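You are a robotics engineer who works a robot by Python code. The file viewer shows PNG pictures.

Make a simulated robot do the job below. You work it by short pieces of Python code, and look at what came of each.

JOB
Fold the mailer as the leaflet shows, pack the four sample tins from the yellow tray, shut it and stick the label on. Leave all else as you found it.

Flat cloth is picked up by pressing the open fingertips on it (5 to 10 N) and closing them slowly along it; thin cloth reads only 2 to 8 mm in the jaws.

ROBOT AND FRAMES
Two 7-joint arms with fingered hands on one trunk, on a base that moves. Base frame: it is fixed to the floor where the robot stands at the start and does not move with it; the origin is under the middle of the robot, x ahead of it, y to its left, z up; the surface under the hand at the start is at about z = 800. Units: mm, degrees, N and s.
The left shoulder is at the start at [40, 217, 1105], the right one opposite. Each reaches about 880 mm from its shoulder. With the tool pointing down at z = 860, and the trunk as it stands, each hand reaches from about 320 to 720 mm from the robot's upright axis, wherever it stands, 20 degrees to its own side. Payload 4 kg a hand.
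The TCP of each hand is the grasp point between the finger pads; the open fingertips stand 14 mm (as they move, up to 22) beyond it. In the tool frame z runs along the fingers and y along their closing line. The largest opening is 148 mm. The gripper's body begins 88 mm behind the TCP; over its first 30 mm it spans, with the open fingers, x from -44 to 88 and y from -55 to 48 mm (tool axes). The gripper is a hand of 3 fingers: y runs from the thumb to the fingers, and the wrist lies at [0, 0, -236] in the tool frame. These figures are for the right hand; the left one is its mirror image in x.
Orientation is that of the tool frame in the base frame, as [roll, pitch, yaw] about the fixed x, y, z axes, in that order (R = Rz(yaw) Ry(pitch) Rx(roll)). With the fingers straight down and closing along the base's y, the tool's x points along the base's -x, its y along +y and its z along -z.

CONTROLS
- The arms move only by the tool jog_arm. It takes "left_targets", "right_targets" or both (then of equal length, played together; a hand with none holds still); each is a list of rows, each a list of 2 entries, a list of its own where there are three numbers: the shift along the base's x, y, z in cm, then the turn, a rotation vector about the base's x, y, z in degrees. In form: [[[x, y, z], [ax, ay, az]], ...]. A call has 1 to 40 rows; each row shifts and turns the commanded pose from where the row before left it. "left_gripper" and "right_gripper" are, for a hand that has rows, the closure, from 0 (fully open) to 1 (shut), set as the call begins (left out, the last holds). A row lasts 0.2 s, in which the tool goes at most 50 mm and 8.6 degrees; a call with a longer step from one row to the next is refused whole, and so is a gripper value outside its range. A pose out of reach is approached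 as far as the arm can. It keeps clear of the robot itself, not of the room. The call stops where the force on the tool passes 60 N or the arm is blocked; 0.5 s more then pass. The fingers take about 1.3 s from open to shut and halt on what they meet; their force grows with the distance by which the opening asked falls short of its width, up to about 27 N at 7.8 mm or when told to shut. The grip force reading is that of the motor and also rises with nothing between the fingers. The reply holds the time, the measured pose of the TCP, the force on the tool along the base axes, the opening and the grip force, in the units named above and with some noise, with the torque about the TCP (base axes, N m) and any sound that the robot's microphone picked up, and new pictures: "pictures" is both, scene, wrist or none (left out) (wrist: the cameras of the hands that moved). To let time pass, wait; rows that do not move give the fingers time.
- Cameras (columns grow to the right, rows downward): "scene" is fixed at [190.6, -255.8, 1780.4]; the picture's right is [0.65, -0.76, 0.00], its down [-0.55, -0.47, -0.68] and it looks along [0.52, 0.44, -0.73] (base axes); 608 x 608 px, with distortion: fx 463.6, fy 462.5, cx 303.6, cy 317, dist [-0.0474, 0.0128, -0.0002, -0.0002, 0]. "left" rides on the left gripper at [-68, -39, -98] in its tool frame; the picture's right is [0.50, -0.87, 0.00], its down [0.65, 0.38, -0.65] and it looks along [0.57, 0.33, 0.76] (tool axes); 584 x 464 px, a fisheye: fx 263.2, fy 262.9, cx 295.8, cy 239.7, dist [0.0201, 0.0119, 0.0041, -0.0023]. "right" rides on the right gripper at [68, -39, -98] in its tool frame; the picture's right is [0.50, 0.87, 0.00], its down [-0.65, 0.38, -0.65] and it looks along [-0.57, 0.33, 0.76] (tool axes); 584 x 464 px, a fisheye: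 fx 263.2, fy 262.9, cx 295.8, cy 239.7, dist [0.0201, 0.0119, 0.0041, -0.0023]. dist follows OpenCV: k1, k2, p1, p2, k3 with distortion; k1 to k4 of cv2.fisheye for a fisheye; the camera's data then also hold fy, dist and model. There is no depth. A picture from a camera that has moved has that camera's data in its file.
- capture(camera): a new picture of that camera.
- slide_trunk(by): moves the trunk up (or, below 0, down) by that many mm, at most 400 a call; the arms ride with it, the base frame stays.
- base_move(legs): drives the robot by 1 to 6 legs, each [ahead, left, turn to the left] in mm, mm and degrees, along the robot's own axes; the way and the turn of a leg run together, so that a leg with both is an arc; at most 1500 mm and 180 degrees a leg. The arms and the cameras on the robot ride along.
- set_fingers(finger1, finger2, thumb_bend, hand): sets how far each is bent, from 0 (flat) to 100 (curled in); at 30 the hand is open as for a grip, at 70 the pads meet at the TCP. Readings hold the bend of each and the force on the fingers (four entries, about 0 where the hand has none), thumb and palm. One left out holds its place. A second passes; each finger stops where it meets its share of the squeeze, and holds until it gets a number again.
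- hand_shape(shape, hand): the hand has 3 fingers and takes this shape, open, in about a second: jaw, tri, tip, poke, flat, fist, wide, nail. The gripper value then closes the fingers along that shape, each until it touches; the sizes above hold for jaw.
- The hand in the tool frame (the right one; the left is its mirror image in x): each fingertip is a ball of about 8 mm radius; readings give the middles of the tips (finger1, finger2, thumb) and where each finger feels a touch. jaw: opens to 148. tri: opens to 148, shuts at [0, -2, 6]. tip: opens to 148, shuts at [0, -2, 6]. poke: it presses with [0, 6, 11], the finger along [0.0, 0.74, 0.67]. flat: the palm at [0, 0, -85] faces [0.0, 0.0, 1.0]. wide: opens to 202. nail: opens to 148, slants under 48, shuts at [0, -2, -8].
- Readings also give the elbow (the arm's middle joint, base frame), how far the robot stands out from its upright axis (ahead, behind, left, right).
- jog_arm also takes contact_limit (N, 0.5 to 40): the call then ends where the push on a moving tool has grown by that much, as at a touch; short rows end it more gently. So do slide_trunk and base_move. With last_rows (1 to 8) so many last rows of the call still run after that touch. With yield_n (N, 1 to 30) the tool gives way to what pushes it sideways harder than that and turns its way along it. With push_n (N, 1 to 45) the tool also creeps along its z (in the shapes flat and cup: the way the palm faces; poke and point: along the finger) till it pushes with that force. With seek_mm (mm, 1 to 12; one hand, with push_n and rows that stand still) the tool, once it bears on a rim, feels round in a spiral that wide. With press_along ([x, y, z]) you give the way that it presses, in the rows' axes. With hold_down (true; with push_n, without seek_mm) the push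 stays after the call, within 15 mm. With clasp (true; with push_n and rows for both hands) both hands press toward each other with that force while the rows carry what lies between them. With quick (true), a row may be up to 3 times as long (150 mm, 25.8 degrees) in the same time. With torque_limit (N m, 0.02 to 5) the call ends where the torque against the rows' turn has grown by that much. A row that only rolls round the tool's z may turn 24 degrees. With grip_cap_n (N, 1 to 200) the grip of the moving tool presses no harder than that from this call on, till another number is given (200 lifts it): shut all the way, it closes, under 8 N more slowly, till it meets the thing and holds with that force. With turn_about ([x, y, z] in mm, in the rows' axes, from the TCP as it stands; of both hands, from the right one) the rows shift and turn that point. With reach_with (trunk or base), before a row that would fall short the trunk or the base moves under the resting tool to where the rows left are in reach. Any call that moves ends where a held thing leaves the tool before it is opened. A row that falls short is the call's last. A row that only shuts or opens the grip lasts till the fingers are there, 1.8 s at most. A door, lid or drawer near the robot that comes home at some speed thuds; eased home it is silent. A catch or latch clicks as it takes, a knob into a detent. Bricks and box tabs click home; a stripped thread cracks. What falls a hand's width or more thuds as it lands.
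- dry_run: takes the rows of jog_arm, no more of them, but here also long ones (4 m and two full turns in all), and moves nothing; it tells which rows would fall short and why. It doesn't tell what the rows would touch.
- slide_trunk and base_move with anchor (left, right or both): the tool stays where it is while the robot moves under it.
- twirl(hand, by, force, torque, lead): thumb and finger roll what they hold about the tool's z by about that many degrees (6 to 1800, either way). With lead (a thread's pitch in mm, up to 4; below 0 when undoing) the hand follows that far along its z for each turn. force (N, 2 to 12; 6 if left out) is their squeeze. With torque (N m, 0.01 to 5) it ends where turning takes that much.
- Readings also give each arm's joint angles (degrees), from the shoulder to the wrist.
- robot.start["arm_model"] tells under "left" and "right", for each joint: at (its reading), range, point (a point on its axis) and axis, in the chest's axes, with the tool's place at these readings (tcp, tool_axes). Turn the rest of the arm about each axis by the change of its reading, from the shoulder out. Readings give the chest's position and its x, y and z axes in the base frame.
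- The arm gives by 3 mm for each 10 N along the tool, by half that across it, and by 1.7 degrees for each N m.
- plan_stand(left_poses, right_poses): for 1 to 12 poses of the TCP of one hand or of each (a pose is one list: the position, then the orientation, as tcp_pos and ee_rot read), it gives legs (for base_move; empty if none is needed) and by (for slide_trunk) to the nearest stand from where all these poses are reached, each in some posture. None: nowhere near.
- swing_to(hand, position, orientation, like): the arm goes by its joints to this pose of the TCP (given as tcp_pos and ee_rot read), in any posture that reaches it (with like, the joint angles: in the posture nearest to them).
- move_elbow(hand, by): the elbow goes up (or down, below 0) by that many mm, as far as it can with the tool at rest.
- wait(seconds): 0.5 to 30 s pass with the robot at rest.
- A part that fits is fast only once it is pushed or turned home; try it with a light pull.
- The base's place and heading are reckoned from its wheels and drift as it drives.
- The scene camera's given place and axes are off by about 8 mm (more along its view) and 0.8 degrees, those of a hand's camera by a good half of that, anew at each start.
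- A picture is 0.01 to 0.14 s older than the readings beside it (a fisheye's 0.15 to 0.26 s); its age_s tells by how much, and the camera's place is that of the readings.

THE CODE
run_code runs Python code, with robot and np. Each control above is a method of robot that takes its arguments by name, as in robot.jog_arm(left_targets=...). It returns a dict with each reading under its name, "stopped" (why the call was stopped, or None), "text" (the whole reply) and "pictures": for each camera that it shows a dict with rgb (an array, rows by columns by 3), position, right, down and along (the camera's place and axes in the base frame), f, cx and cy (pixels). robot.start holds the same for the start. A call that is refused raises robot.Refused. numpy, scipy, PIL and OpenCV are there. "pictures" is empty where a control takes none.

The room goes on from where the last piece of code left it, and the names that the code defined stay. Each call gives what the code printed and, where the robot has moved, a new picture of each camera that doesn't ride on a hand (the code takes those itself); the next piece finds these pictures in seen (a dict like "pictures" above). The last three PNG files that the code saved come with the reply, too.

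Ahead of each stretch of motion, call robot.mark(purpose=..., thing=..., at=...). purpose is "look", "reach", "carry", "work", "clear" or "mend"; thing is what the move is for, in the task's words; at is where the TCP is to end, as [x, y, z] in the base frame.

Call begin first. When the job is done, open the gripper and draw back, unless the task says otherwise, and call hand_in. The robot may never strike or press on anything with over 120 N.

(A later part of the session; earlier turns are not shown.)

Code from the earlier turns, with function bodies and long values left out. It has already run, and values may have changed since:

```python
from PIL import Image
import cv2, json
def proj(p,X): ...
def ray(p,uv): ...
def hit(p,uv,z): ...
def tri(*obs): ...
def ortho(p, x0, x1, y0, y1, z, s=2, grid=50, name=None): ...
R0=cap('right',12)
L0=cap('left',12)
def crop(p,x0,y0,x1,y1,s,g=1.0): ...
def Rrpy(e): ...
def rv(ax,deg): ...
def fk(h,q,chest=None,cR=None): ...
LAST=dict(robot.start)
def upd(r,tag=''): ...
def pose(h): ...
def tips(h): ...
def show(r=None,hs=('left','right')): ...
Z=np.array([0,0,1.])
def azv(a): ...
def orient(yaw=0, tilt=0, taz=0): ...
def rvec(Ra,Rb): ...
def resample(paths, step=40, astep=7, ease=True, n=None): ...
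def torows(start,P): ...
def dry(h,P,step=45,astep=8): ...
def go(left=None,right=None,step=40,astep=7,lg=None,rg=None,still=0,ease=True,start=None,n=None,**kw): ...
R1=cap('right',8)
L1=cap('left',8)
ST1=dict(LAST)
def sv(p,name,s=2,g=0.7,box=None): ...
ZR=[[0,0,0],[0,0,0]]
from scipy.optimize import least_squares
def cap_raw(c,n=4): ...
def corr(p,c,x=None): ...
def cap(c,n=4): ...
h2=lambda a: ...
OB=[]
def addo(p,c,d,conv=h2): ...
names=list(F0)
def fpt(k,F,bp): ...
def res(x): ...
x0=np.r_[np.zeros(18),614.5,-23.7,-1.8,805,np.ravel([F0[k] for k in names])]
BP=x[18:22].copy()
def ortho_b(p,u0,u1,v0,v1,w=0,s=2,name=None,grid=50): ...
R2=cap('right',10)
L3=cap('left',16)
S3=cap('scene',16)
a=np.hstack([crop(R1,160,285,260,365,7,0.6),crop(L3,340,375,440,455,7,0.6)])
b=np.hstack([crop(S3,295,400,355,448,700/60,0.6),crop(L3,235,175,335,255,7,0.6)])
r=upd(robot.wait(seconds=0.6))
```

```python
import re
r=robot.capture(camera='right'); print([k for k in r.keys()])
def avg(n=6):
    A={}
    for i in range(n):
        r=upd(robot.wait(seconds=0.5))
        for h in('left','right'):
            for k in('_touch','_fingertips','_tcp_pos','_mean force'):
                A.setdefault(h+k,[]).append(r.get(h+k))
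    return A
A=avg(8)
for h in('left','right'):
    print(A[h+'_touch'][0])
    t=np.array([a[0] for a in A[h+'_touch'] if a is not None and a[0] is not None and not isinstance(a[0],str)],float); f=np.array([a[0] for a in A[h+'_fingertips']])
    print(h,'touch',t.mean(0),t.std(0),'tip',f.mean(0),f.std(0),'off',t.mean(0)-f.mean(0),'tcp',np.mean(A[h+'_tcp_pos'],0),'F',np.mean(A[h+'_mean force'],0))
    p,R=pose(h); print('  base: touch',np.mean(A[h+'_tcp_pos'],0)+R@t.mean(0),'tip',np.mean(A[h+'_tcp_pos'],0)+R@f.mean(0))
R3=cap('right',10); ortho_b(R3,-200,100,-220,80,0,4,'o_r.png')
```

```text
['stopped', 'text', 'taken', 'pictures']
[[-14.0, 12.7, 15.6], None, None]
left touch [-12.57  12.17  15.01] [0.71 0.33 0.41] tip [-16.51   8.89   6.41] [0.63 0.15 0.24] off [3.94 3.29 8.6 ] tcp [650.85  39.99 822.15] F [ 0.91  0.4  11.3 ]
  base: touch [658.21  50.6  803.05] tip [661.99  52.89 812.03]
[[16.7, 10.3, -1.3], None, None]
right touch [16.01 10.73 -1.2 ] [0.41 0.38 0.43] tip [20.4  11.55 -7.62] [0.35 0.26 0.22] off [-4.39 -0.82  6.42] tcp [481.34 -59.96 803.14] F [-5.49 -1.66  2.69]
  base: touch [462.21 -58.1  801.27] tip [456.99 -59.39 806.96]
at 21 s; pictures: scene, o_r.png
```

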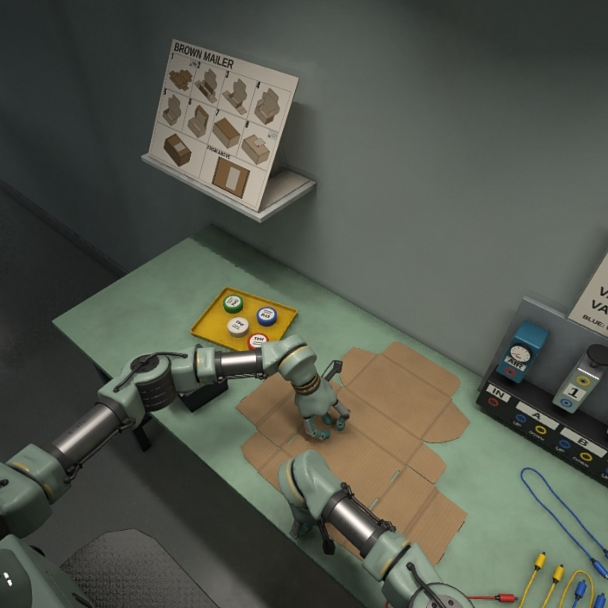

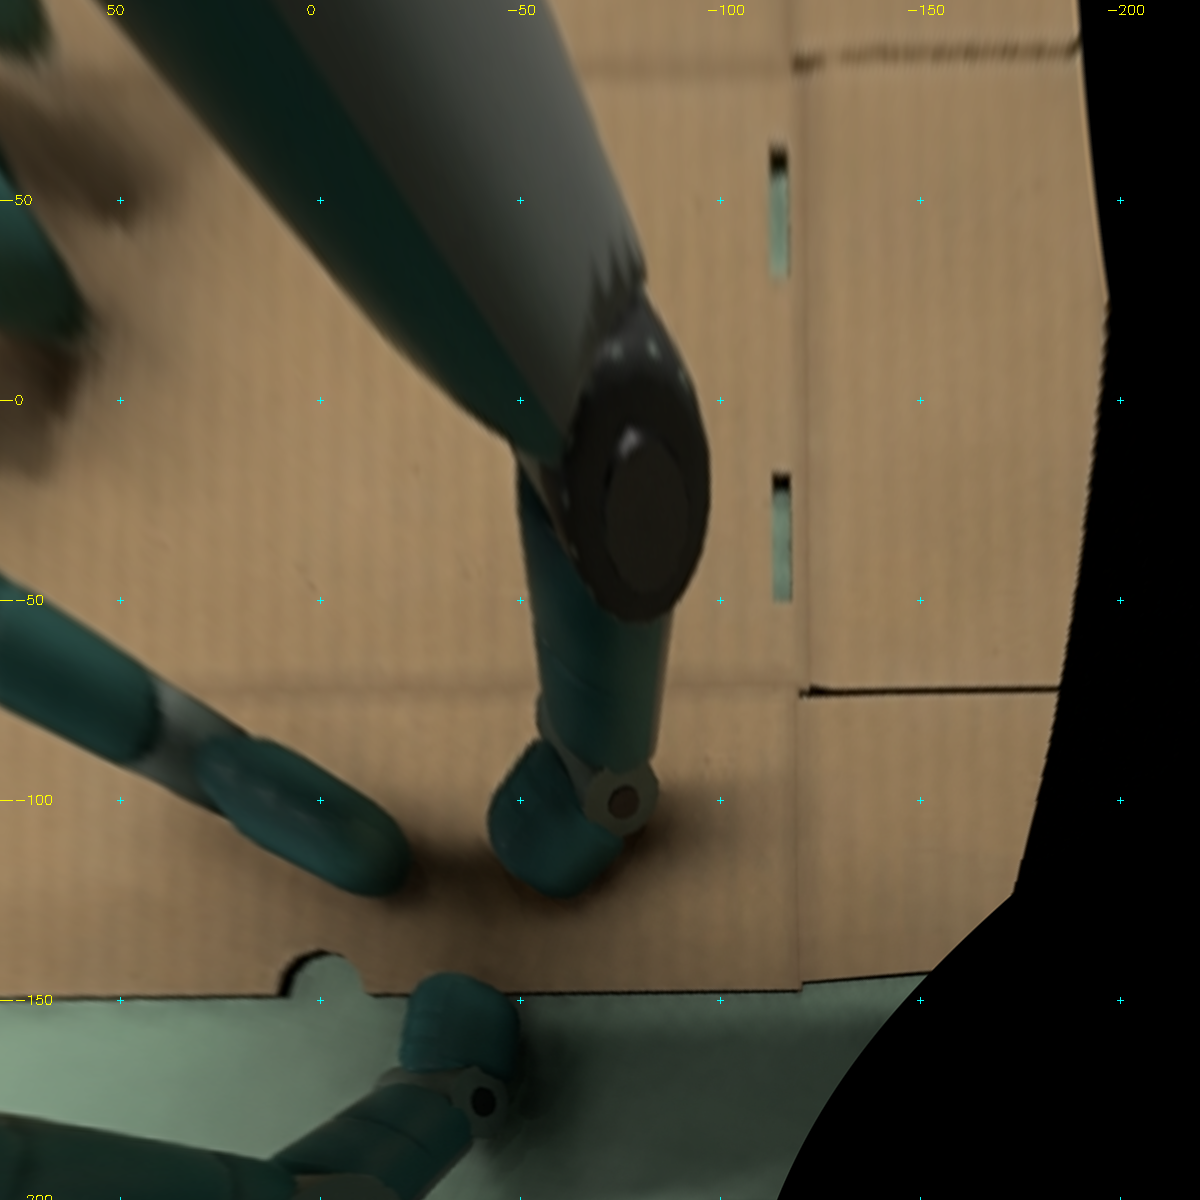

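```python
def inplane(p,c,stt,uv,az,off):
    p=corr(p.get('raw',p),c); R=Rrpy(stt[c+'_ee_rot']); t=np.array(stt[c+'_tcp_pos'])
    o=R.T@(p['position']-t); e=azv(az); n=np.array([e[1],-e[0],0]); n*=np.sign(n@o)
    d=R.T@ray(p,uv); s=(off-o@n)/(d@n); X=o+s*d; return np.array([X@e,X[2]])
def rep(nm,p,c,stt,az,dist,mid,tip):
    a=inplane(p,c,stt,h2(dist),az,7.5); b=inplane(p,c,stt,h2(mid),az,9)
    t=np.array([np.hypot(*tip[:2]),tip[2]])
    print(nm,'mid',b,'dist',a,'tip',t,'l2',np.linalg.norm(a-b).round(1),'l3',np.linalg.norm(t-a).round(1),'slant mid %.0f distal %.0f'%(np.degrees(np.arctan2(b[0]-a[0],a[1]-b[1])),np.degrees(np.arctan2(a[0]-t[0],t[1]-a[1]))))
s0=robot.start
rep('R open f1',R0,'right',s0,30,(948,346),(991,481),s0['right_fingertips'][0])
rep('R open th',R0,'right',s0,-90,(247,344),(213,487),s0['right_fingertips'][2])
rep('R nail f1',R1,'right',ST1,30,(785,413),(947,480),ST1['right_fingertips'][0])
rep('R nail th',R1,'right',ST1,-90,(414,410),(260,476),ST1['right_fingertips'][2])
rep('L open f1',L0,'left',s0,150,(227,321),(180,457),s0['left_fingertips'][0])
rep('L open th',L0,'left',s0,-90,(955,327),(995,463),s0['left_fingertips'][2])
rep('L jaw f1',L1,'left',ST1,150,(456,398),(324,473),ST1['left_fingertips'][0])
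rep('L jaw th',L1,'left',ST1,-90,(706,423),(867,471),ST1['left_fingertips'][2])
```

```text
R open f1 mid [ 69.04 -51.93] dist [ 81.29 -18.61] tip [81.63  5.9 ] l2 35.5 l3 24.5 slant mid -20 distal -1
R open th mid [ 66.21 -50.69] dist [ 80.19 -15.39] tip [81.4  6.1] l2 38.0 l3 21.5 slant mid -22 distal -3
R nail f1 mid [ 60.42 -48.72] dist [ 43.58 -17.34] tip [22.72 -7.9 ] l2 35.6 l3 22.9 slant mid 28 distal 66
R nail th mid [ 61.5  -47.22] dist [ 45.14 -16.61] tip [22.2 -7.9] l2 34.7 l3 24.5 slant mid 28 distal 69
L open f1 mid [ 66.68 -49.87] dist [ 79.38 -16.61] tip [82.26  5.7 ] l2 35.6 l3 22.5 slant mid -21 distal -7
L open th mid [ 66.07 -50.15] dist [ 78.88 -17.97] tip [81.5  6. ] l2 34.6 l3 24.1 slant mid -22 distal -6
L jaw f1 mid [ 45.45 -41.88] dist [31.21 -9.26] tip [17.51  5.9 ] l2 35.6 l3 20.4 slant mid 24 distal 42
L jaw th mid [ 51.34 -44.25] dist [ 31.27 -17.48] tip [17.9  6.1] l2 33.5 l3 27.1 slant mid 37 distal 30
at 21 s; pictures: none, as the robot has not moved
```

```python
robot.mark(purpose='work',thing='lift the front wall by its edge',at=[482,-60,810])
r=upd(robot.jog_arm(right_targets=[[[0.02,0,0.15],[0,0,0]]]*4+[ZR]*2))
show(r); print(LAST['right_fingertips'])
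R2=cap('right',10); sv(R2,'r.png',2.5,0.6,(100,0,584,400))
```

```text
stopped: None | clock 22.9
left p [651.4, 40.3, 822.6] rot [-158.1, -3.0, -150.9] F [2.2, -0.4, 12.1] T [0.16, -0.12, -0.03] w 20.9 gf 0.1 ff [12.0, 0.1, 0.0, 0.0, 0.1, 0.0]
   tips [[661.9, 52.8, 812.9], [634.4, 37.4, 814.3], [661.6, 23.4, 824.5]] q [79.4, 16.6, -79.8, 61.1, -117.2, 84.3, -42.8] bend [65.0, 64.0, 64.0]
right p [481.9, -59.9, 805.6] rot [-175.4, 7.7, -151.2] F [-3.8, -1.6, -0.3] T [0.01, 0.0, 0.0] w 30.0 gf 0.0 ff [4.2, 0.1, 0.0, 0.0, 0.0, 0.0]
   tips [[457.8, -58.8, 810.2], [492.4, -40.3, 815.7], [490.9, -79.5, 815.1]] q [83.3, 22.9, -92.8, 106.9, -139.4, 104.1, 113.8] bend [66.0, 67.0, 55.0]
   > left_mean force: [2.13, 0.17, 11.86]
   > left_still pressing with: 12
   > left_touch: [[-12.3, 11.8, 15.3], -, -]
   > right_mean force: [-4.42, -1.32, -0.82]
   > right_touch: [[14.9, 11.8, 0.2], -, -]
   > right joints allow a turn about the tool's z of: [80.0, -310.0]
[[19.8, 11.9, -8.3], [-19.8, 11.5, -8.5], [0.2, -22.2, -7.9]]
at 23 s; pictures: scene, r.png
```

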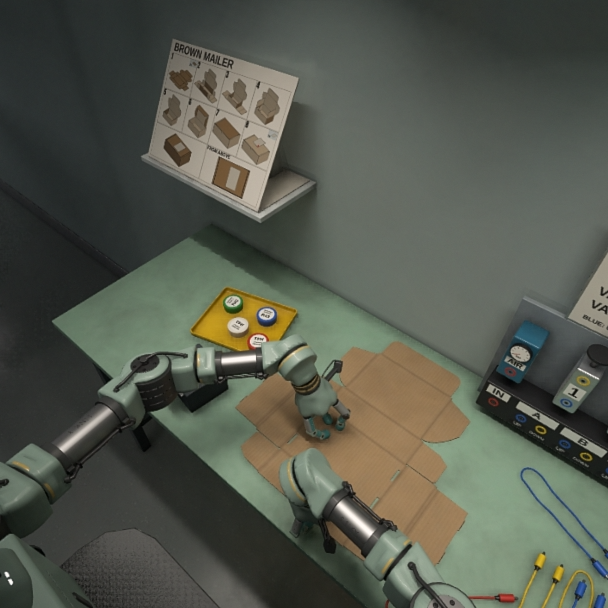

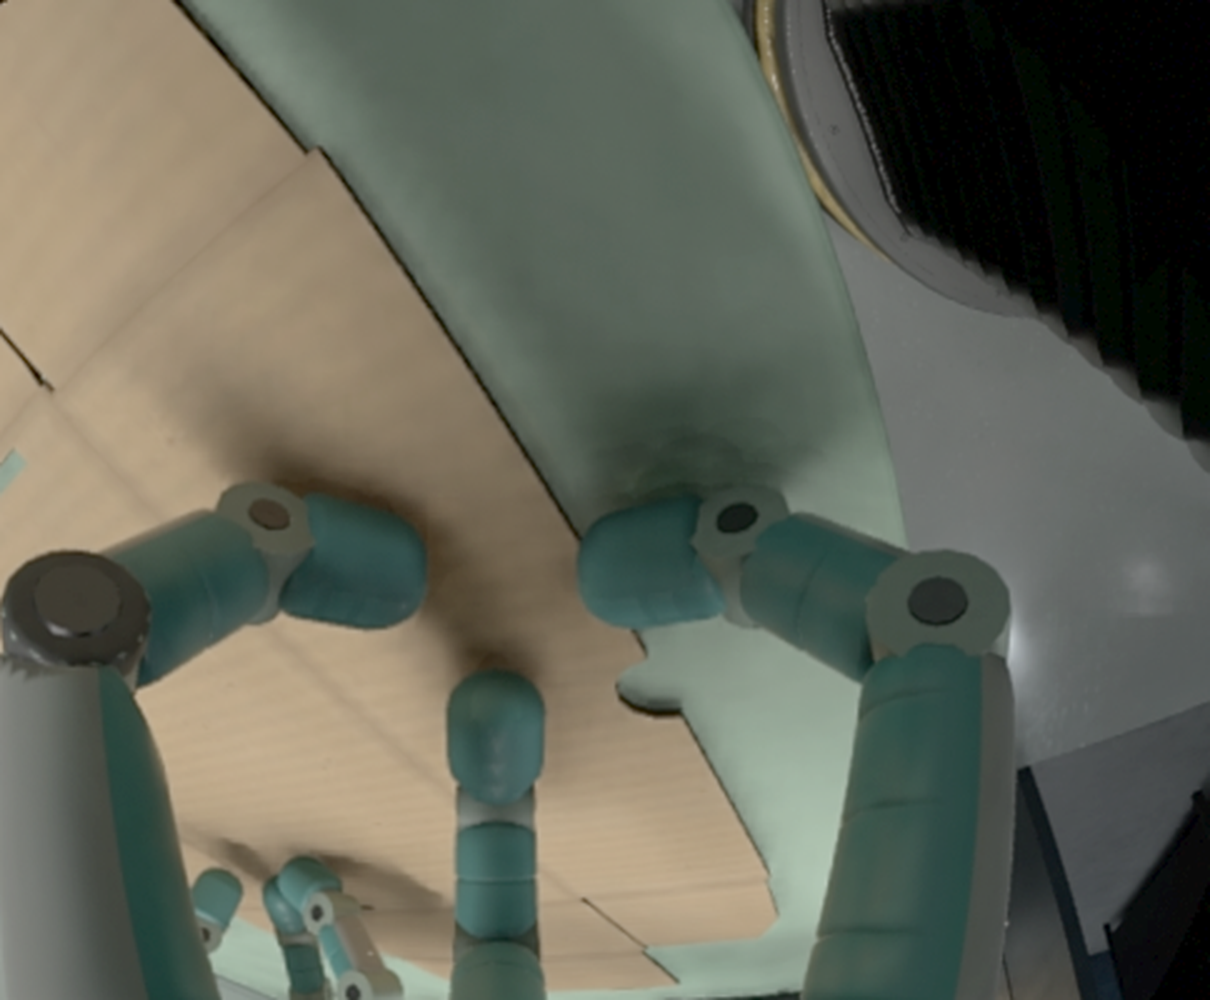

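```python
def arcseg(h,dirv,rad,a0,a1,n,F,**kw):
    # dirv: horizontal unit vector from free edge toward the crease
    A=np.radians(np.linspace(a0,a1,n+1)); P=[-rad*np.cos(a)*dirv+rad*np.sin(a)*Z for a in A]
    rows=[[((P[i+1]-P[i])/10).round(4).tolist(),[0,0,0]] for i in range(n)]
    m=np.radians((a0+a1)/2); pa=np.cos(m)*dirv-np.sin(m)*Z
    if F: kw.update(push_n=F,press_along=pa.round(4).tolist())
    return upd(robot.jog_arm(**{h+'_targets':rows},**kw))
robot.mark(purpose='work',thing='fold the front wall up',at=[500,-60,852])
dv=azv(-1.3)
r=arcseg('right',dv,76,2,20,6,5)
show(r); print(LAST['right_fingertips'])
R2=cap('right',6); sv(R2,'r.png',2,0.6)
```

```text
stopped: None | clock 24.6
left p [652.2, 39.5, 820.6] rot [-157.9, -3.0, -150.9] F [1.0, -0.6, 10.5] T [0.09, -0.1, -0.04] w 22.2 gf 0.1 ff [11.1, 0.1, 0.0, 0.0, 0.0, 0.0]
   tips [[663.2, 52.8, 812.3], [635.2, 36.6, 812.3], [662.4, 22.6, 822.5]] q [79.4, 16.6, -79.8, 61.2, -117.1, 84.3, -42.7] bend [65.0, 64.0, 64.0]
right p [495.3, -58.9, 831.5] rot [-175.3, 7.9, -151.4] F [0.4, -0.3, 0.3] T [0.0, 0.0, -0.01] w 29.0 gf 0.1 ff [0.0, 0.0, 0.0, 0.0, 0.0, 0.0]
   tips [[472.0, -57.6, 837.0], [505.8, -39.3, 841.7], [504.2, -78.5, 841.1]] q [86.0, 22.7, -91.6, 105.1, -137.1, 105.3, 111.3] bend [68.0, 67.0, 55.0]
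   > left_still pressing with: 12
   > left_touch: [[-12.4, 11.9, 14.3], -, -]
   > right joints allow a turn about the tool's z of: [80.0, -300.0]
[[18.9, 11.6, -9.2], [-19.8, 11.5, -8.5], [0.2, -22.2, -7.9]]
at 25 s; pictures: scene, r.png
```

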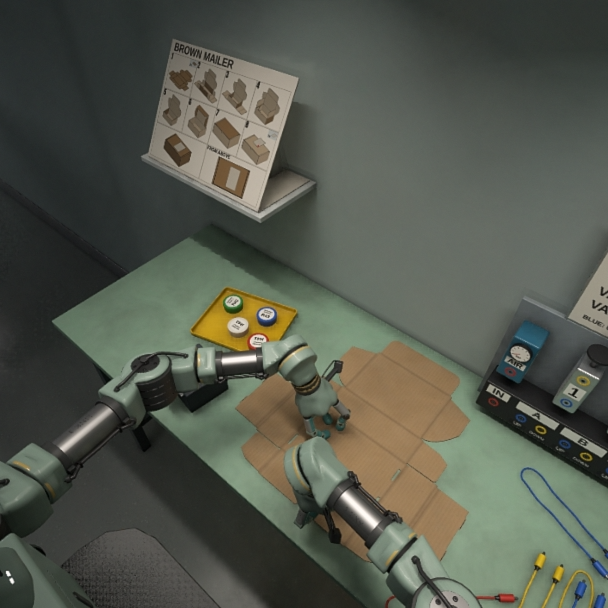

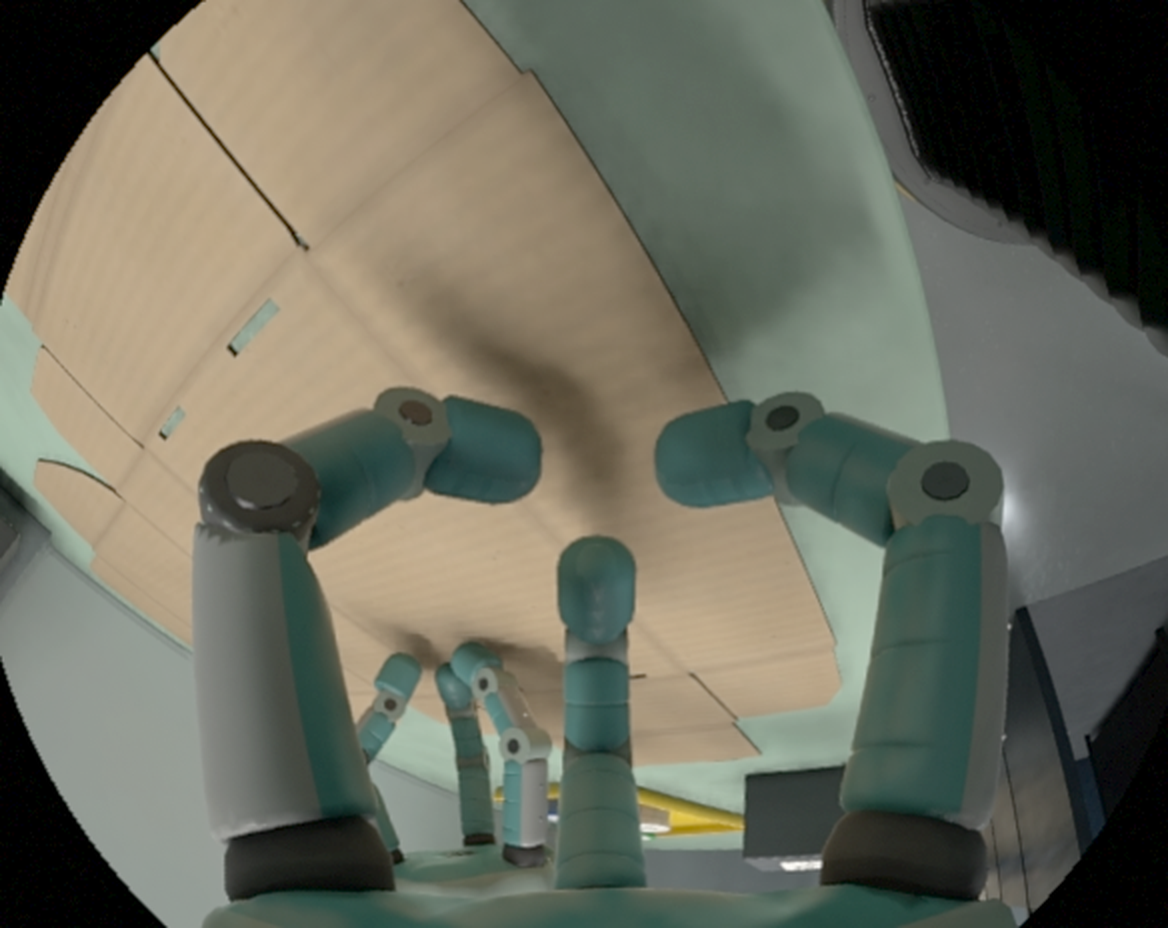

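```python
A_,B_,HH=75.5,120.,75.5
def mir(P): return [(u,-v) for u,v in P]
PAN={}
PAN['base']=(None,None,None,[(-A_,-B_),(A_,-B_),(A_,B_),(-A_,B_)])
PAN['front']=('base',(-A_,0),(0,1),[(-A_,-117.5),(-A_,117.5),(-151,117.5),(-151,10),(-141,0),(-151,-10),(-151,-117.5)])
PAN['back']=('base',(A_,0),(0,-1),[(A_,-117.5),(A_,117.5),(151,117.5),(151,-117.5)])
PAN['lid']=('back',(151,0),(0,-1),[(151,-109.5),(151,109.5),(300,109.5),(300,-109.5)])
PAN['tuck']=('lid',(300,0),(0,-1),[(300,-105),(300,105),(352,105),(364,100),(369.5,88),(369.5,-88),(364,-100),(352,-105)])
for s,n in((1,'L'),(-1,'R')):
    f=(lambda P:P) if s==1 else mir
    PAN['earF'+n]=('front',(0,117.5*s),(s,0),f([(-78.5,117.5),(-78.5,186),(-82,190),(-133.5,190),(-146,165),(-149,117.5)]))
    PAN['earB'+n]=('back',(0,117.5*s),(s,0),f([(78.5,117.5),(78.5,186),(82,190),(133.5,190),(146,165),(149,117.5)]))
    PAN['out'+n]=('base',(0,120*s),(s,0),f([(-77,120),(77,120),(77,196.5),(-77,196.5)]))
    PAN['strip'+n]=('out'+n,(0,196.5*s),(s,0),f([(-74,196.5),(74,196.5),(74,203),(-74,203)]))
    PAN['in'+n]=('strip'+n,(0,203*s),(s,0),f([(-73.5,203),(73.5,203),(70.2,275),(53,275),(53,277.5),(27,277.5),(27,275),(-27,275),(-27,277.5),(-53,277.5),(-53,275),(-70.2,275)]))
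    PAN['wing'+n]=('lid',(0,109.5*s),(s,0),f([(153,109.5),(157,127),(168,143),(190,161),(216,175),(272,175),(293,109.5)]))
ANG={k:0. for k in PAN}
def ptf(k,ang=None,bp=None):
    ang=ANG if ang is None else ang; bp=BP if bp is None else bp
    par,pt,ax,_=PAN[k]
    if par is None: return rv(Z,bp[2]),np.array([bp[0],bp[1],bp[3]])
    R,t=ptf(par,ang,bp); Q=rv([ax[0],ax[1],0],ang[k]); p=np.array([pt[0],pt[1],0.])
    return R@Q,t+R@(p-Q@p)
def pw(k,uv,ang=None,bp=None):
    R,t=ptf(k,ang,bp); uv=np.atleast_2d(np.array(uv,float))
    if uv.shape[1]==2: uv=np.c_[uv,np.zeros(len(uv))]
    return (uv@R.T+t).squeeze()
def B(u,v,w=0): return pw('base',(u,v,w))
def overlay(p,name=None,s=2,g=0.7,box=None,ang=None,bp=None,keys=None,pts=None):
    x0,y0,x1,y1=box or (0,0,p['rgb'].shape[1],p['rgb'].shape[0]); im=crop(p,x0,y0,x1,y1,s,g).copy()
    for k in (keys or PAN):
        P=pw(k,PAN[k][3],ang,bp)
        for i in range(len(P)):
            a,b=P[i],P[(i+1)%len(P)]; n=max(2,int(np.linalg.norm(a-b)/5))
            U=(proj(p,np.linspace(a,b,n))+0.5-[x0,y0])*s-0.5
            for q in U:
                if abs(q).max()<5000: cv2.circle(im,(int(round(q[0])),int(round(q[1]))),1,(255,0,60),-1)
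    if pts is not None:
        for q in (proj(p,np.array(pts))+0.5-[x0,y0])*s-0.5:
            if abs(q).max()<5000: cv2.drawMarker(im,(int(q[0]),int(q[1])),(0,255,255),cv2.MARKER_CROSS,12,1)
    if name: Image.fromarray(im).save(name)
    return im
def fit(obs,free,pose_free=True,setit=True,zfree=False):
    # obs: (picture, panel, (u,v), pixel)
    def unpack(x):
        a=dict(ANG); bp=BP.copy(); i=0
        if pose_free: bp[:3]=x[:3]; i=3
        if zfree: bp[3]=x[i]; i+=1
        for k in free: a[k]=x[i]; i+=1
        return a,bp
    def f(x):
        a,bp=unpack(x); return np.concatenate([proj(p,pw(k,uv,a,bp))-px for p,k,uv,px in obs]+[0.01*(x-x0)])
    x0=np.array((list(BP[:3]) if pose_free else [])+([BP[3]] if zfree else [])+[ANG[k] for k in free],float)
    so=least_squares(f,x0,loss='soft_l1'); a,bp=unpack(so.x)
    print('BP',bp,{k:round(a[k],1) for k in free},'res',np.abs(so.fun[:2*len(obs)]).reshape(-1,2).max(1).round(1))
    if setit: ANG.update(a); BP[:]=bp
# redo the calibration with the right height and without the mislabelled point
OB=[(p,c,('slotBL' if (p is R1 and k=='slotFL') else k),uv) for p,c,k,uv in OB]
def res(x):
    C={'scene':x[:6],'left':x[6:12],'right':x[12:18]}; bp=x[18:22]; F={k:x[22+2*i:24+2*i] for i,k in enumerate(names)}
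    r=[(proj(corr(p,c,C[c]),fpt(k,F,bp))-uv)/(0.4 if c=='scene' else 0.8) for p,c,k,uv in OB]
    r+= [x[:3]/8,x[3:6]/0.8,x[6:9]/4,x[9:12]/0.5,x[12:15]/4,x[15:18]/0.5,[(bp[3]-802)/0.3]]
    return np.concatenate(r)
x=least_squares(res,x0,loss='soft_l1').x
print(x[:6],x[6:12],x[12:18],x[18:22]); print({k:x[22+2*i:24+2*i] for i,k in enumerate(names)})
CAL={'scene':x[:6].copy(),'left':x[6:12].copy(),'right':x[12:18].copy()}; BP=x[18:22].copy()
R2=corr(R2['raw'],'right')
fit([(R2,'base',(-77.9,-119.9),h2((305,247))),(R2,'base',(-40.3,-114.3),h2((254,327))),(R2,'base',(40.3,-114.3),h2((172,422))),(R2,'base',(77.9,-119.9),h2((142,445))),(R2,'base',(-77.9,119.9),h2((688,674))),(R2,'inL',(-70.2,275),h2((760,753))),
     (R2,'front',(-151,-117.5),h2((535,71))),(R2,'front',(-151,117.5),h2((832,640)))],['front'])
overlay(R2,'r.png')
```

```text
[-0.69 -0.91  6.84 -0.55  0.84  0.44] [-0.01 -0.56  8.11  0.06 -0.18 -0.15] [-1.35 -3.88  1.06  0.82  0.03  0.41] [612.07 -23.31  -2.05 802.03]
{'slit': array([ 77.93, 119.99]), 'ftop': array([151.2 , 117.85]), 'slot': array([ 40.43, 114.53]), 'ow': array([ 77.19, 196.93]), 'notch': array([153.39, 112.43]), 'iw': array([ 70.22, 275.47]), 'ch1': array([146.35, 165.03]), 'ch2': array([133.46, 190.32])}
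BP [616.96 -25.19  -0.83 802.03] {'front': np.float64(-0.7)} res [0.9 0.3 1.2 1.1 1.9 0.5 2.5 0.7]
at 25 s; pictures: r.png
```

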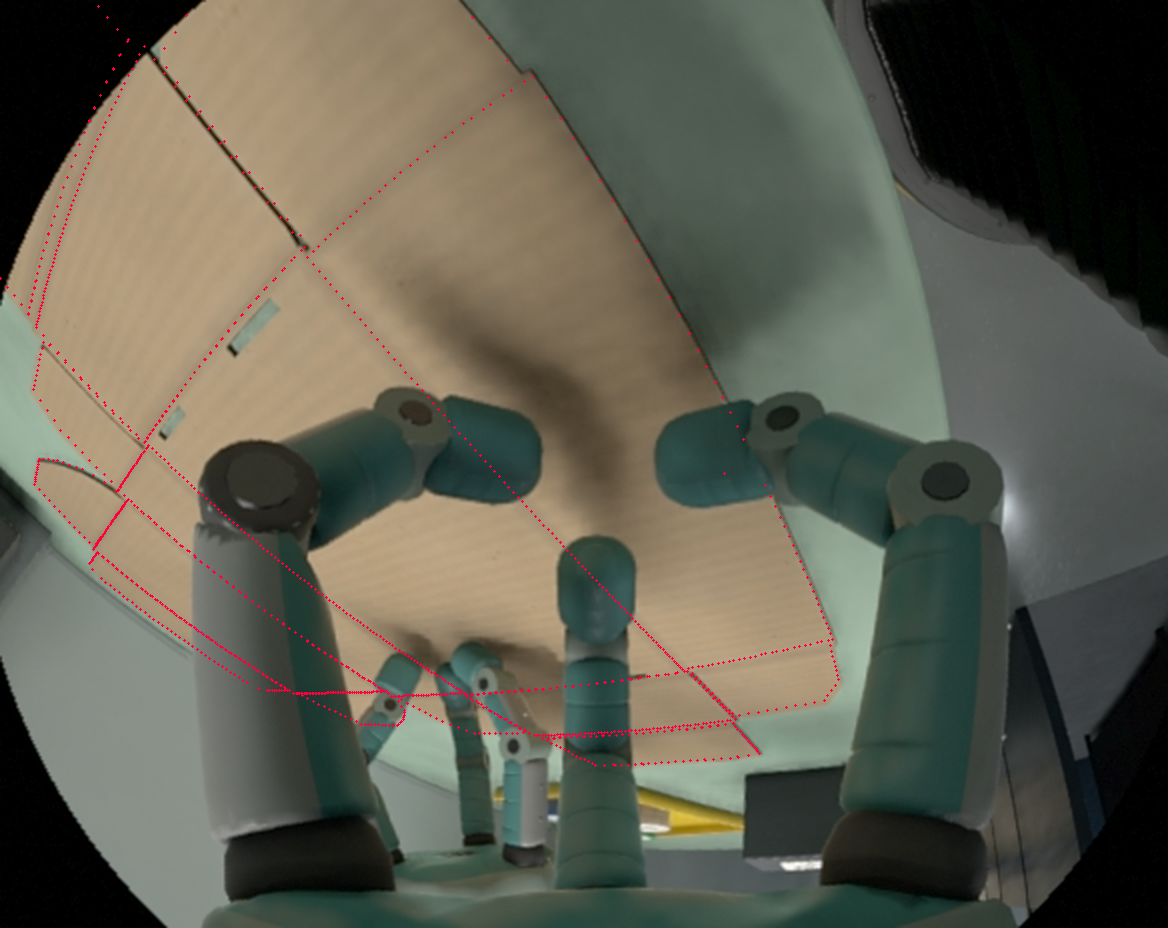

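```python
robot.mark(purpose='mend',thing='edge of the front wall, with a steeper nail',at=[478,12,822])
r=upd(robot.set_fingers(finger1=63,finger2=63,thumb_bend=63,hand='right')); show(r,['right']); print(LAST['right_fingertips'])
R4=cap('right',8); ST4=dict(LAST); sv(R4,'r.png')
```

```text
stopped: None | clock 26.0
right p [495.1, -58.7, 831.6] rot [-175.3, 7.9, -151.4] F [-0.2, 0.0, 0.9] T [0.0, -0.01, 0.0] w 13.4 gf 0.0 ff [0.1, 0.1, 0.1, 0.0, 0.0, 0.0]
   tips [[477.7, -59.1, 824.6], [505.8, -43.1, 829.6], [501.0, -70.0, 833.4]] q [86.0, 22.7, -91.6, 105.1, -137.1, 105.3, 111.4] bend [65.0, 65.0, 63.0]
   > left_mean force: [1.99, -1.06, 11.9]
   > left_still pressing with: 12
   > left_touch: [[-11.6, 12.2, 15.2], -, -]
   > right_mean force: [-0.11, 0.0, 0.08]
[[16.3, 8.4, 4.1], [-16.4, 8.9, 3.6], [0.0, -12.8, -0.8]]
at 26 s; pictures: scene, r.png
```

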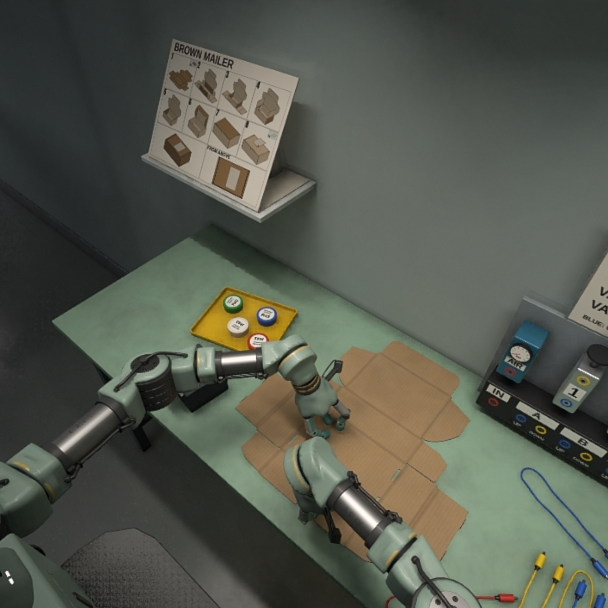

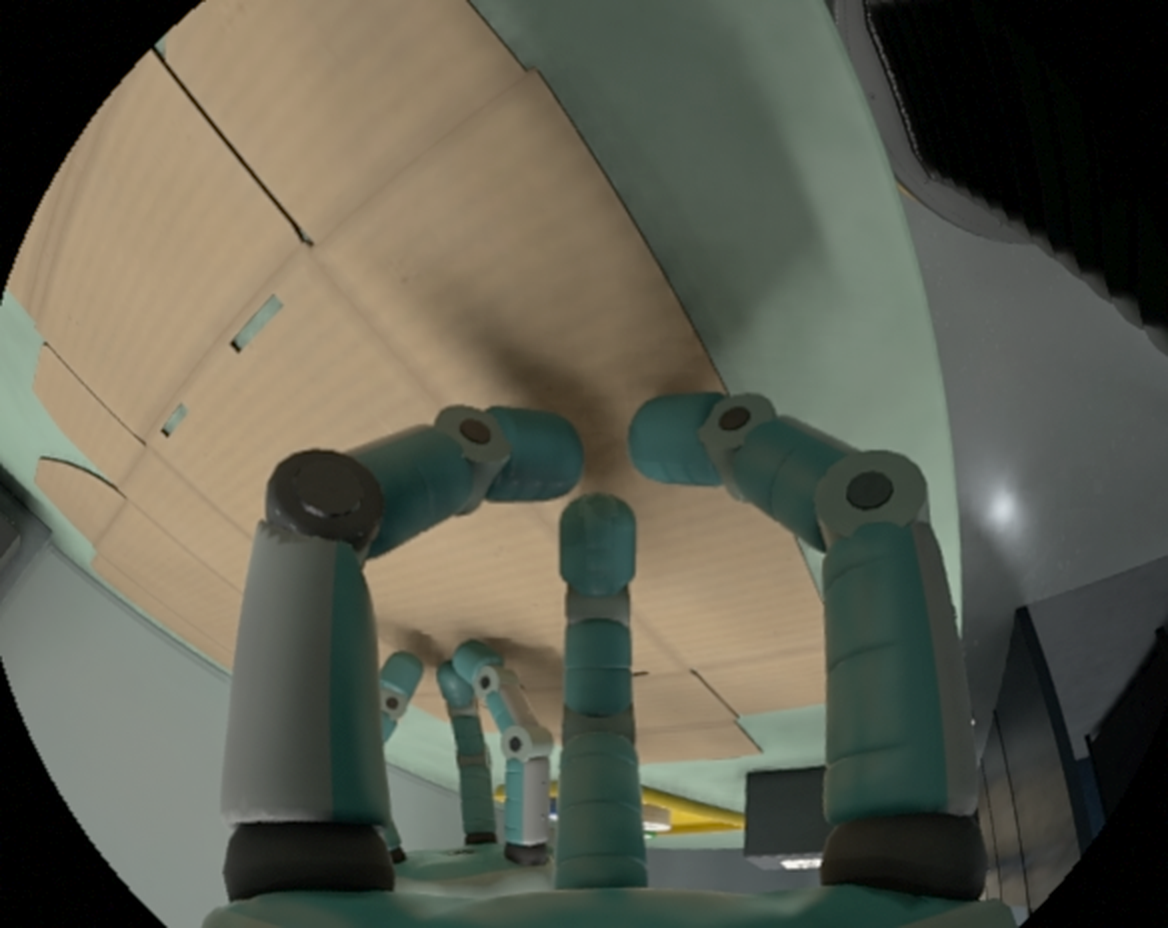

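```python
r=upd(robot.jog_arm(left_targets=[ZR]*5,push_n=22,press_along=[0,0,-1],hold_down=True)); show(r); print(LAST['right_fingertips'])
rep('R set f1',R4,'right',ST4,30,(735,418),(869,489),ST4['right_fingertips'][0])
rep('R set th',R4,'right',ST4,-90,(475,431),(328,489),ST4['right_fingertips'][2])
R4b=cap('right',8); ST4b=dict(LAST); overlay(R4b,'r.png')
```

```text
stopped: None | clock 27.1
left p [652.1, 41.5, 819.9] rot [-157.9, -2.9, -151.0] F [2.2, 1.4, 20.6] T [0.22, -0.09, -0.03] w 21.8 gf 0.1 ff [17.8, 3.5, 0.0, 0.0, 0.0, 0.1]
   tips [[662.8, 55.0, 811.4], [635.0, 38.2, 812.6], [662.3, 24.6, 821.8]] q [79.2, 16.6, -79.8, 61.0, -117.2, 84.0, -42.8] bend [65.0, 65.0, 64.0]
right p [493.9, -60.1, 831.3] rot [-175.3, 7.9, -151.4] F [0.0, -0.3, -0.6] T [-0.02, -0.01, 0.01] w 21.0 gf 0.0 ff [0.0, 0.0, 0.1, 0.0, 0.0, 0.0]
   tips [[474.9, -60.5, 823.1], [504.7, -42.3, 827.8], [505.2, -78.2, 827.7]] q [85.9, 22.7, -91.7, 104.9, -137.1, 105.2, 111.3] bend [63.0, 63.0, 63.0]
   > left_mean force: [1.92, 1.22, 17.89]
   > left_still pressing with: 22
   > left_touch: [[-12.4, 11.0, 13.9], [12.4, 11.8, 15.1], -]
   > right_mean force: [0.44, 0.22, 0.06]
   > left joints allow a turn about the tool's z of: [130.0, -230.0]
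[[17.8, 9.2, 5.1], [-17.3, 10.9, 5.1], [-0.7, -20.9, 5.5]]
R set f1 mid [ 51.91 -40.06] dist [36.39 -8.05] tip [18.34  4.1 ] l2 35.6 l3 21.8 slant mid 26 distal 56
R set th mid [ 51.44 -39.26] dist [31.88 -9.1 ] tip [12.8 -0.8] l2 35.9 l3 20.8 slant mid 33 distal 66
at 27 s; pictures: scene, r.png
```

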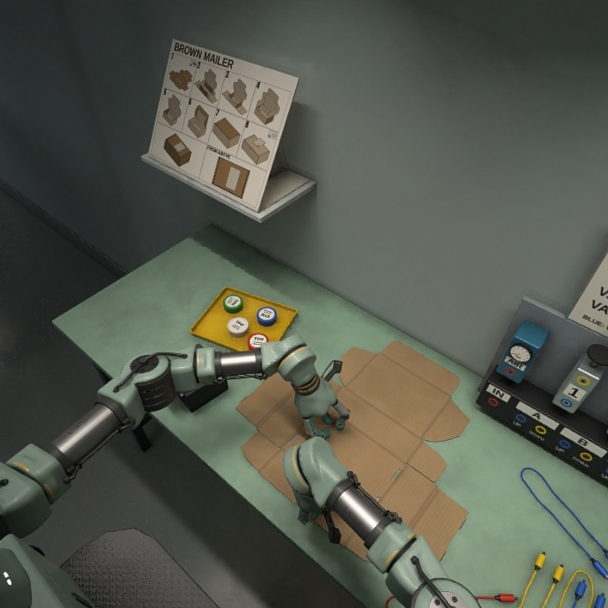

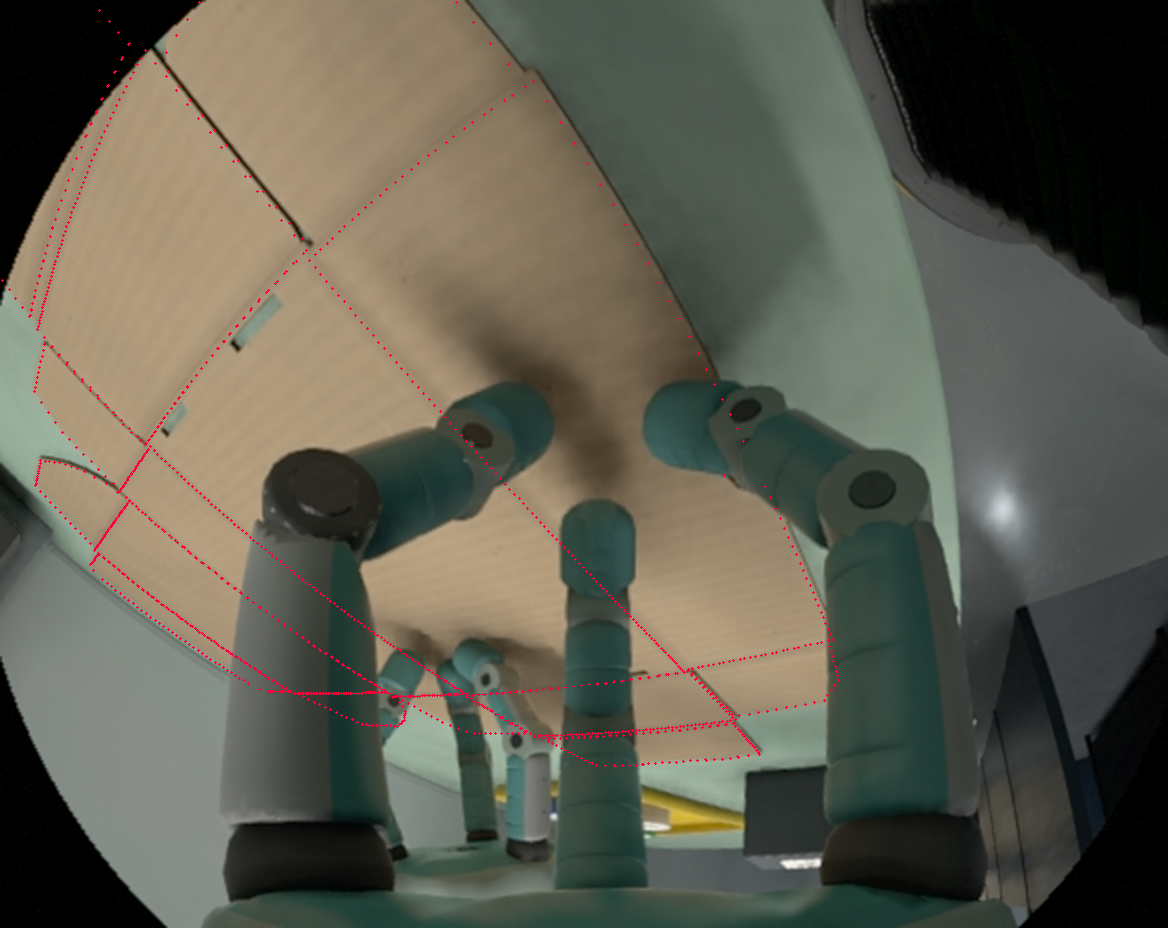

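```python
s0=robot.start
FO=[('Ropen f1',R0,'right',s0,30,(948,346),(991,481),0),('Ropen th',R0,'right',s0,-90,(247,344),(213,487),2),
('Rnail f1',R1,'right',ST1,30,(785,413),(947,480),0),('Rnail th',R1,'right',ST1,-90,(414,410),(260,476),2),
('Lopen f1',L0,'left',s0,150,(227,321),(180,457),0),('Lopen th',L0,'left',s0,-90,(955,327),(995,463),2),
('Ljaw f1',L1,'left',ST1,150,(456,398),(324,473),0),('Ljaw th',L1,'left',ST1,-90,(706,423),(867,471),2),
('Rset f1',R4b,'right',ST4b,30,(745,410),(871,489),0),('Rset th',R4b,'right',ST4b,-90,(477,435),(327,489),2)]
def chain(g,a):
    P=[np.array(g[:2])]
    for l,t in zip(g[2:5],np.radians(a)): P.append(P[-1]+l*np.array([-np.sin(t),np.cos(t)]))
    return P
def toolcam(p,c,C):
    # nominal camera in the tool frame, corrected
    sx=1 if c=='right' else -1
    q=dict(p.get('raw',p)); q['position']=np.array([68.*sx,-39.,-98.])
    al=np.array([-0.566*sx,0.3268,0.757]); rt=np.array([0.5,0.866*sx,0]); al/=np.linalg.norm(al)
    q['along']=al;q['right']=rt;q['down']=np.cross(al,rt); return corr(q,c,C)
n0=len(x0)
def res2(y):
    x=y[:n0]; g=y[n0:n0+7]; C={'left':x[6:12],'right':x[12:18]}; r=[res(x)]
    for i,(nm,p,c,stt,az,dp,mp,k) in enumerate(FO):
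        P=chain(g,y[n0+7+3*i:n0+10+3*i]); q=toolcam(p,c,C[c]); e=azv(az); n=np.array([e[1],-e[0],0]); n*=np.sign(n@q['position'])
        tip=stt[c+'_fingertips'][k]
        r+=[(proj(q,e*P[2][0]+Z*P[2][1]+n*g[5])-h2(dp))/0.7,(proj(q,e*P[1][0]+Z*P[1][1]+n*g[6])-h2(mp))/(2.0 if k==2 else 0.7),(P[3]-[np.hypot(*tip[:2]),tip[2]])/0.6]
    r.append((g-[36,-91,51,35,23,7.5,9])/[5,5,5,5,5,1.5,1.5]); return np.concatenate(r)
y0=np.r_[x,36,-91,51,35,23,7.5,9,np.ravel([[-35,-20,-3]]*2+[[-28,28,67]]*2+[[-35,-20,-3]]*2+[[-15,25,45]]*4)]
so=least_squares(res2,y0,loss='soft_l1'); y=so.x
print(y[:6],y[6:12],y[12:18],y[18:22]); FG=y[n0:n0+7]; print('geom',FG)
for i,f in enumerate(FO): print(f[0],y[n0+7+3*i:n0+10+3*i],so.fun[len(res(x))+6*i:len(res(x))+6*i+6].round(1))
print({k:y[22+2*i:24+2*i] for i,k in enumerate(names)})
```

```text
[-0.23 -0.18  8.36 -0.5   0.81  0.31] [ 0.29 -1.68  7.49 -0.   -0.18 -0.29] [-1.83 -3.54  2.3   0.73  0.    0.25] [613.26 -23.1   -1.95 802.13]
geom [ 37.   -91.03  50.94  34.5   22.87   8.59   9.98]
Ropen f1 [-35.14 -20.01  -8.73] [-0.1 -0.4  0.1 -1.  -0.1 -0.4]
Ropen th [-34.44 -21.58  -7.2 ] [-0.1  1.5  0.3 -1.  -0.1 -0.6]
Rnail f1 [-27.9   28.87  69.77] [ 0.4  0.5 -0.3 -0.5 -0.   0. ]
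Rnail th [-26.72  26.42  73.15] [-0.   0.4  0.6  1.7  0.8 -0.2]
Lopen f1 [-34.7  -21.01  -9.74] [ 0.   0.   0.1  1.2 -0.  -0.2]
Lopen th [-33.05 -21.4  -10.52] [-0.1 -1.8  0.3 -0.2  0.1  0.4]
Ljaw f1 [-12.39  23.42  47.1 ] [ 0.6 -1.1 -0.3  0.1 -0.1  0.1]
Ljaw th [-13.51  36.55  27.68] [-0.1  0.   0.8  0.8 -0.3  0.6]
Rset f1 [-15.2   21.89  49.38] [ 0.3  0.5 -0.2 -0.   0.2 -0.1]
Rset th [-16.53  34.78  29.21] [-0.1  0.1 -0.6  0.2 -0.4  1. ]
{'slit': array([ 77.99, 119.53]), 'ftop': array([151.29, 117.33]), 'slot': array([ 40.45, 114.16]), 'ow': array([ 77.17, 196.44]), 'notch': array([153.23, 112.13]), 'iw': array([ 70.28, 275.09]), 'ch1': array([146.26, 164.87]), 'ch2': array([133.47, 190.12])}
at 27 s; pictures: none, as the robot has not moved
```

```python
CAL={'scene':y[:6].copy(),'left':y[6:12].copy(),'right':y[12:18].copy()}
def cap(c,n=5):
    robot.capture(camera=c); robot.capture(camera=c)
    return corr(cap_raw(c,n),c)
R4b=corr(R4b['raw'],'right'); ANG['front']=0; BP[3]=802
fit([(R4b,'base',(-77.9,-119.6),h2((311,242))),(R4b,'base',(-40.4,-114.2),h2((257,323))),(R4b,'base',(40.4,-114.2),h2((174,419))),(R4b,'base',(77.9,-119.6),h2((146,443))),
     (R4b,'front',(-151.2,-117.4),h2((541,71))),(R4b,'inL',(-70.2,275),h2((761,751)))],[])
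RE=orient(63,18,213); tl=np.array(LAST['right_fingertips'][0])
t0=B(-151-15,33,0); t0[2]=812
print(t0); t=tips('right')[0]
r=go(right=[(np.array([t0[0],t0[1]-15,822])-RE@tl,RE),(t0-RE@tl,RE)],step=25,astep=7); show(r,['right'])
r=upd(robot.jog_arm(right_targets=[ZR]*7,push_n=4,press_along=[0,0,-1])); show(r); print(LAST['right_fingertips'])
R5=cap('right'); overlay(R5,'r.png')
```

```text
BP [615.82 -25.34  -0.85 802.  ] {} res [0.1 0.4 0.9 0.9 0.4 1.1]
[450.33  10.12 812.  ]
stopped: None | clock 29.9
right p [466.1, 21.0, 820.8] rot [-170.7, 15.6, -116.0] F [0.5, 0.1, 0.1] T [-0.02, 0.0, -0.02] w 21.0 gf 0.1 ff [0.0, 0.0, 0.0, 0.0, 0.0, 0.0]
   tips [[451.9, 10.8, 809.7], [465.3, 42.0, 818.9], [486.0, 12.7, 819.0]] q [84.5, 17.5, -94.2, 111.9, -141.5, 93.7, 96.2] bend [63.0, 63.0, 63.0]
   > left_still pressing with: 22
   > left_touch: [[-11.2, 11.4, 13.7], [11.3, 13.4, 15.6], -]
   > right joints allow a turn about the tool's z of: [100.0, -310.0]
stopped: None | clock 31.9
left p [652.1, 41.3, 822.3] rot [-157.8, -2.6, -150.8] F [1.3, 0.5, 24.5] T [0.27, -0.23, -0.04] w 20.2 gf 0.1 ff [24.1, 0.0, 0.0, 0.0, 0.0, 0.1]
   tips [[662.0, 53.5, 813.1], [634.6, 38.9, 814.2], [662.3, 24.4, 824.3]] q [79.3, 16.6, -79.8, 61.0, -117.3, 83.9, -42.7] bend [65.0, 64.0, 64.0]
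right p [467.6, 21.7, 821.5] rot [-170.6, 15.7, -116.0] F [0.8, 1.5, 5.5] T [-0.08, 0.08, -0.01] w 24.5 gf 2.2 ff [5.3, 0.0, 0.0, 0.0, 0.0, 0.0]
   tips [[448.9, 11.3, 808.7], [466.8, 42.7, 819.6], [487.5, 13.4, 819.8]] q [84.4, 17.4, -94.2, 111.6, -141.7, 93.5, 96.1] bend [62.0, 63.0, 63.0]
   > left_mean force: [2.05, 0.92, 22.49]
   > left_still pressing with: 22
   > left_touch: [[-11.8, 11.8, 14.7], -, -]
   > right_mean force: [-0.03, -0.4, 3.91]
   > right_touch: [[21.1, 10.8, 14.6], -, -]
   > right joints allow a turn about the tool's z of: [100.0, -310.0]
[[20.3, 13.3, 5.5], [-17.3, 10.9, 5.1], [-0.7, -20.9, 5.5]]
at 32 s; pictures: scene, r.png
```

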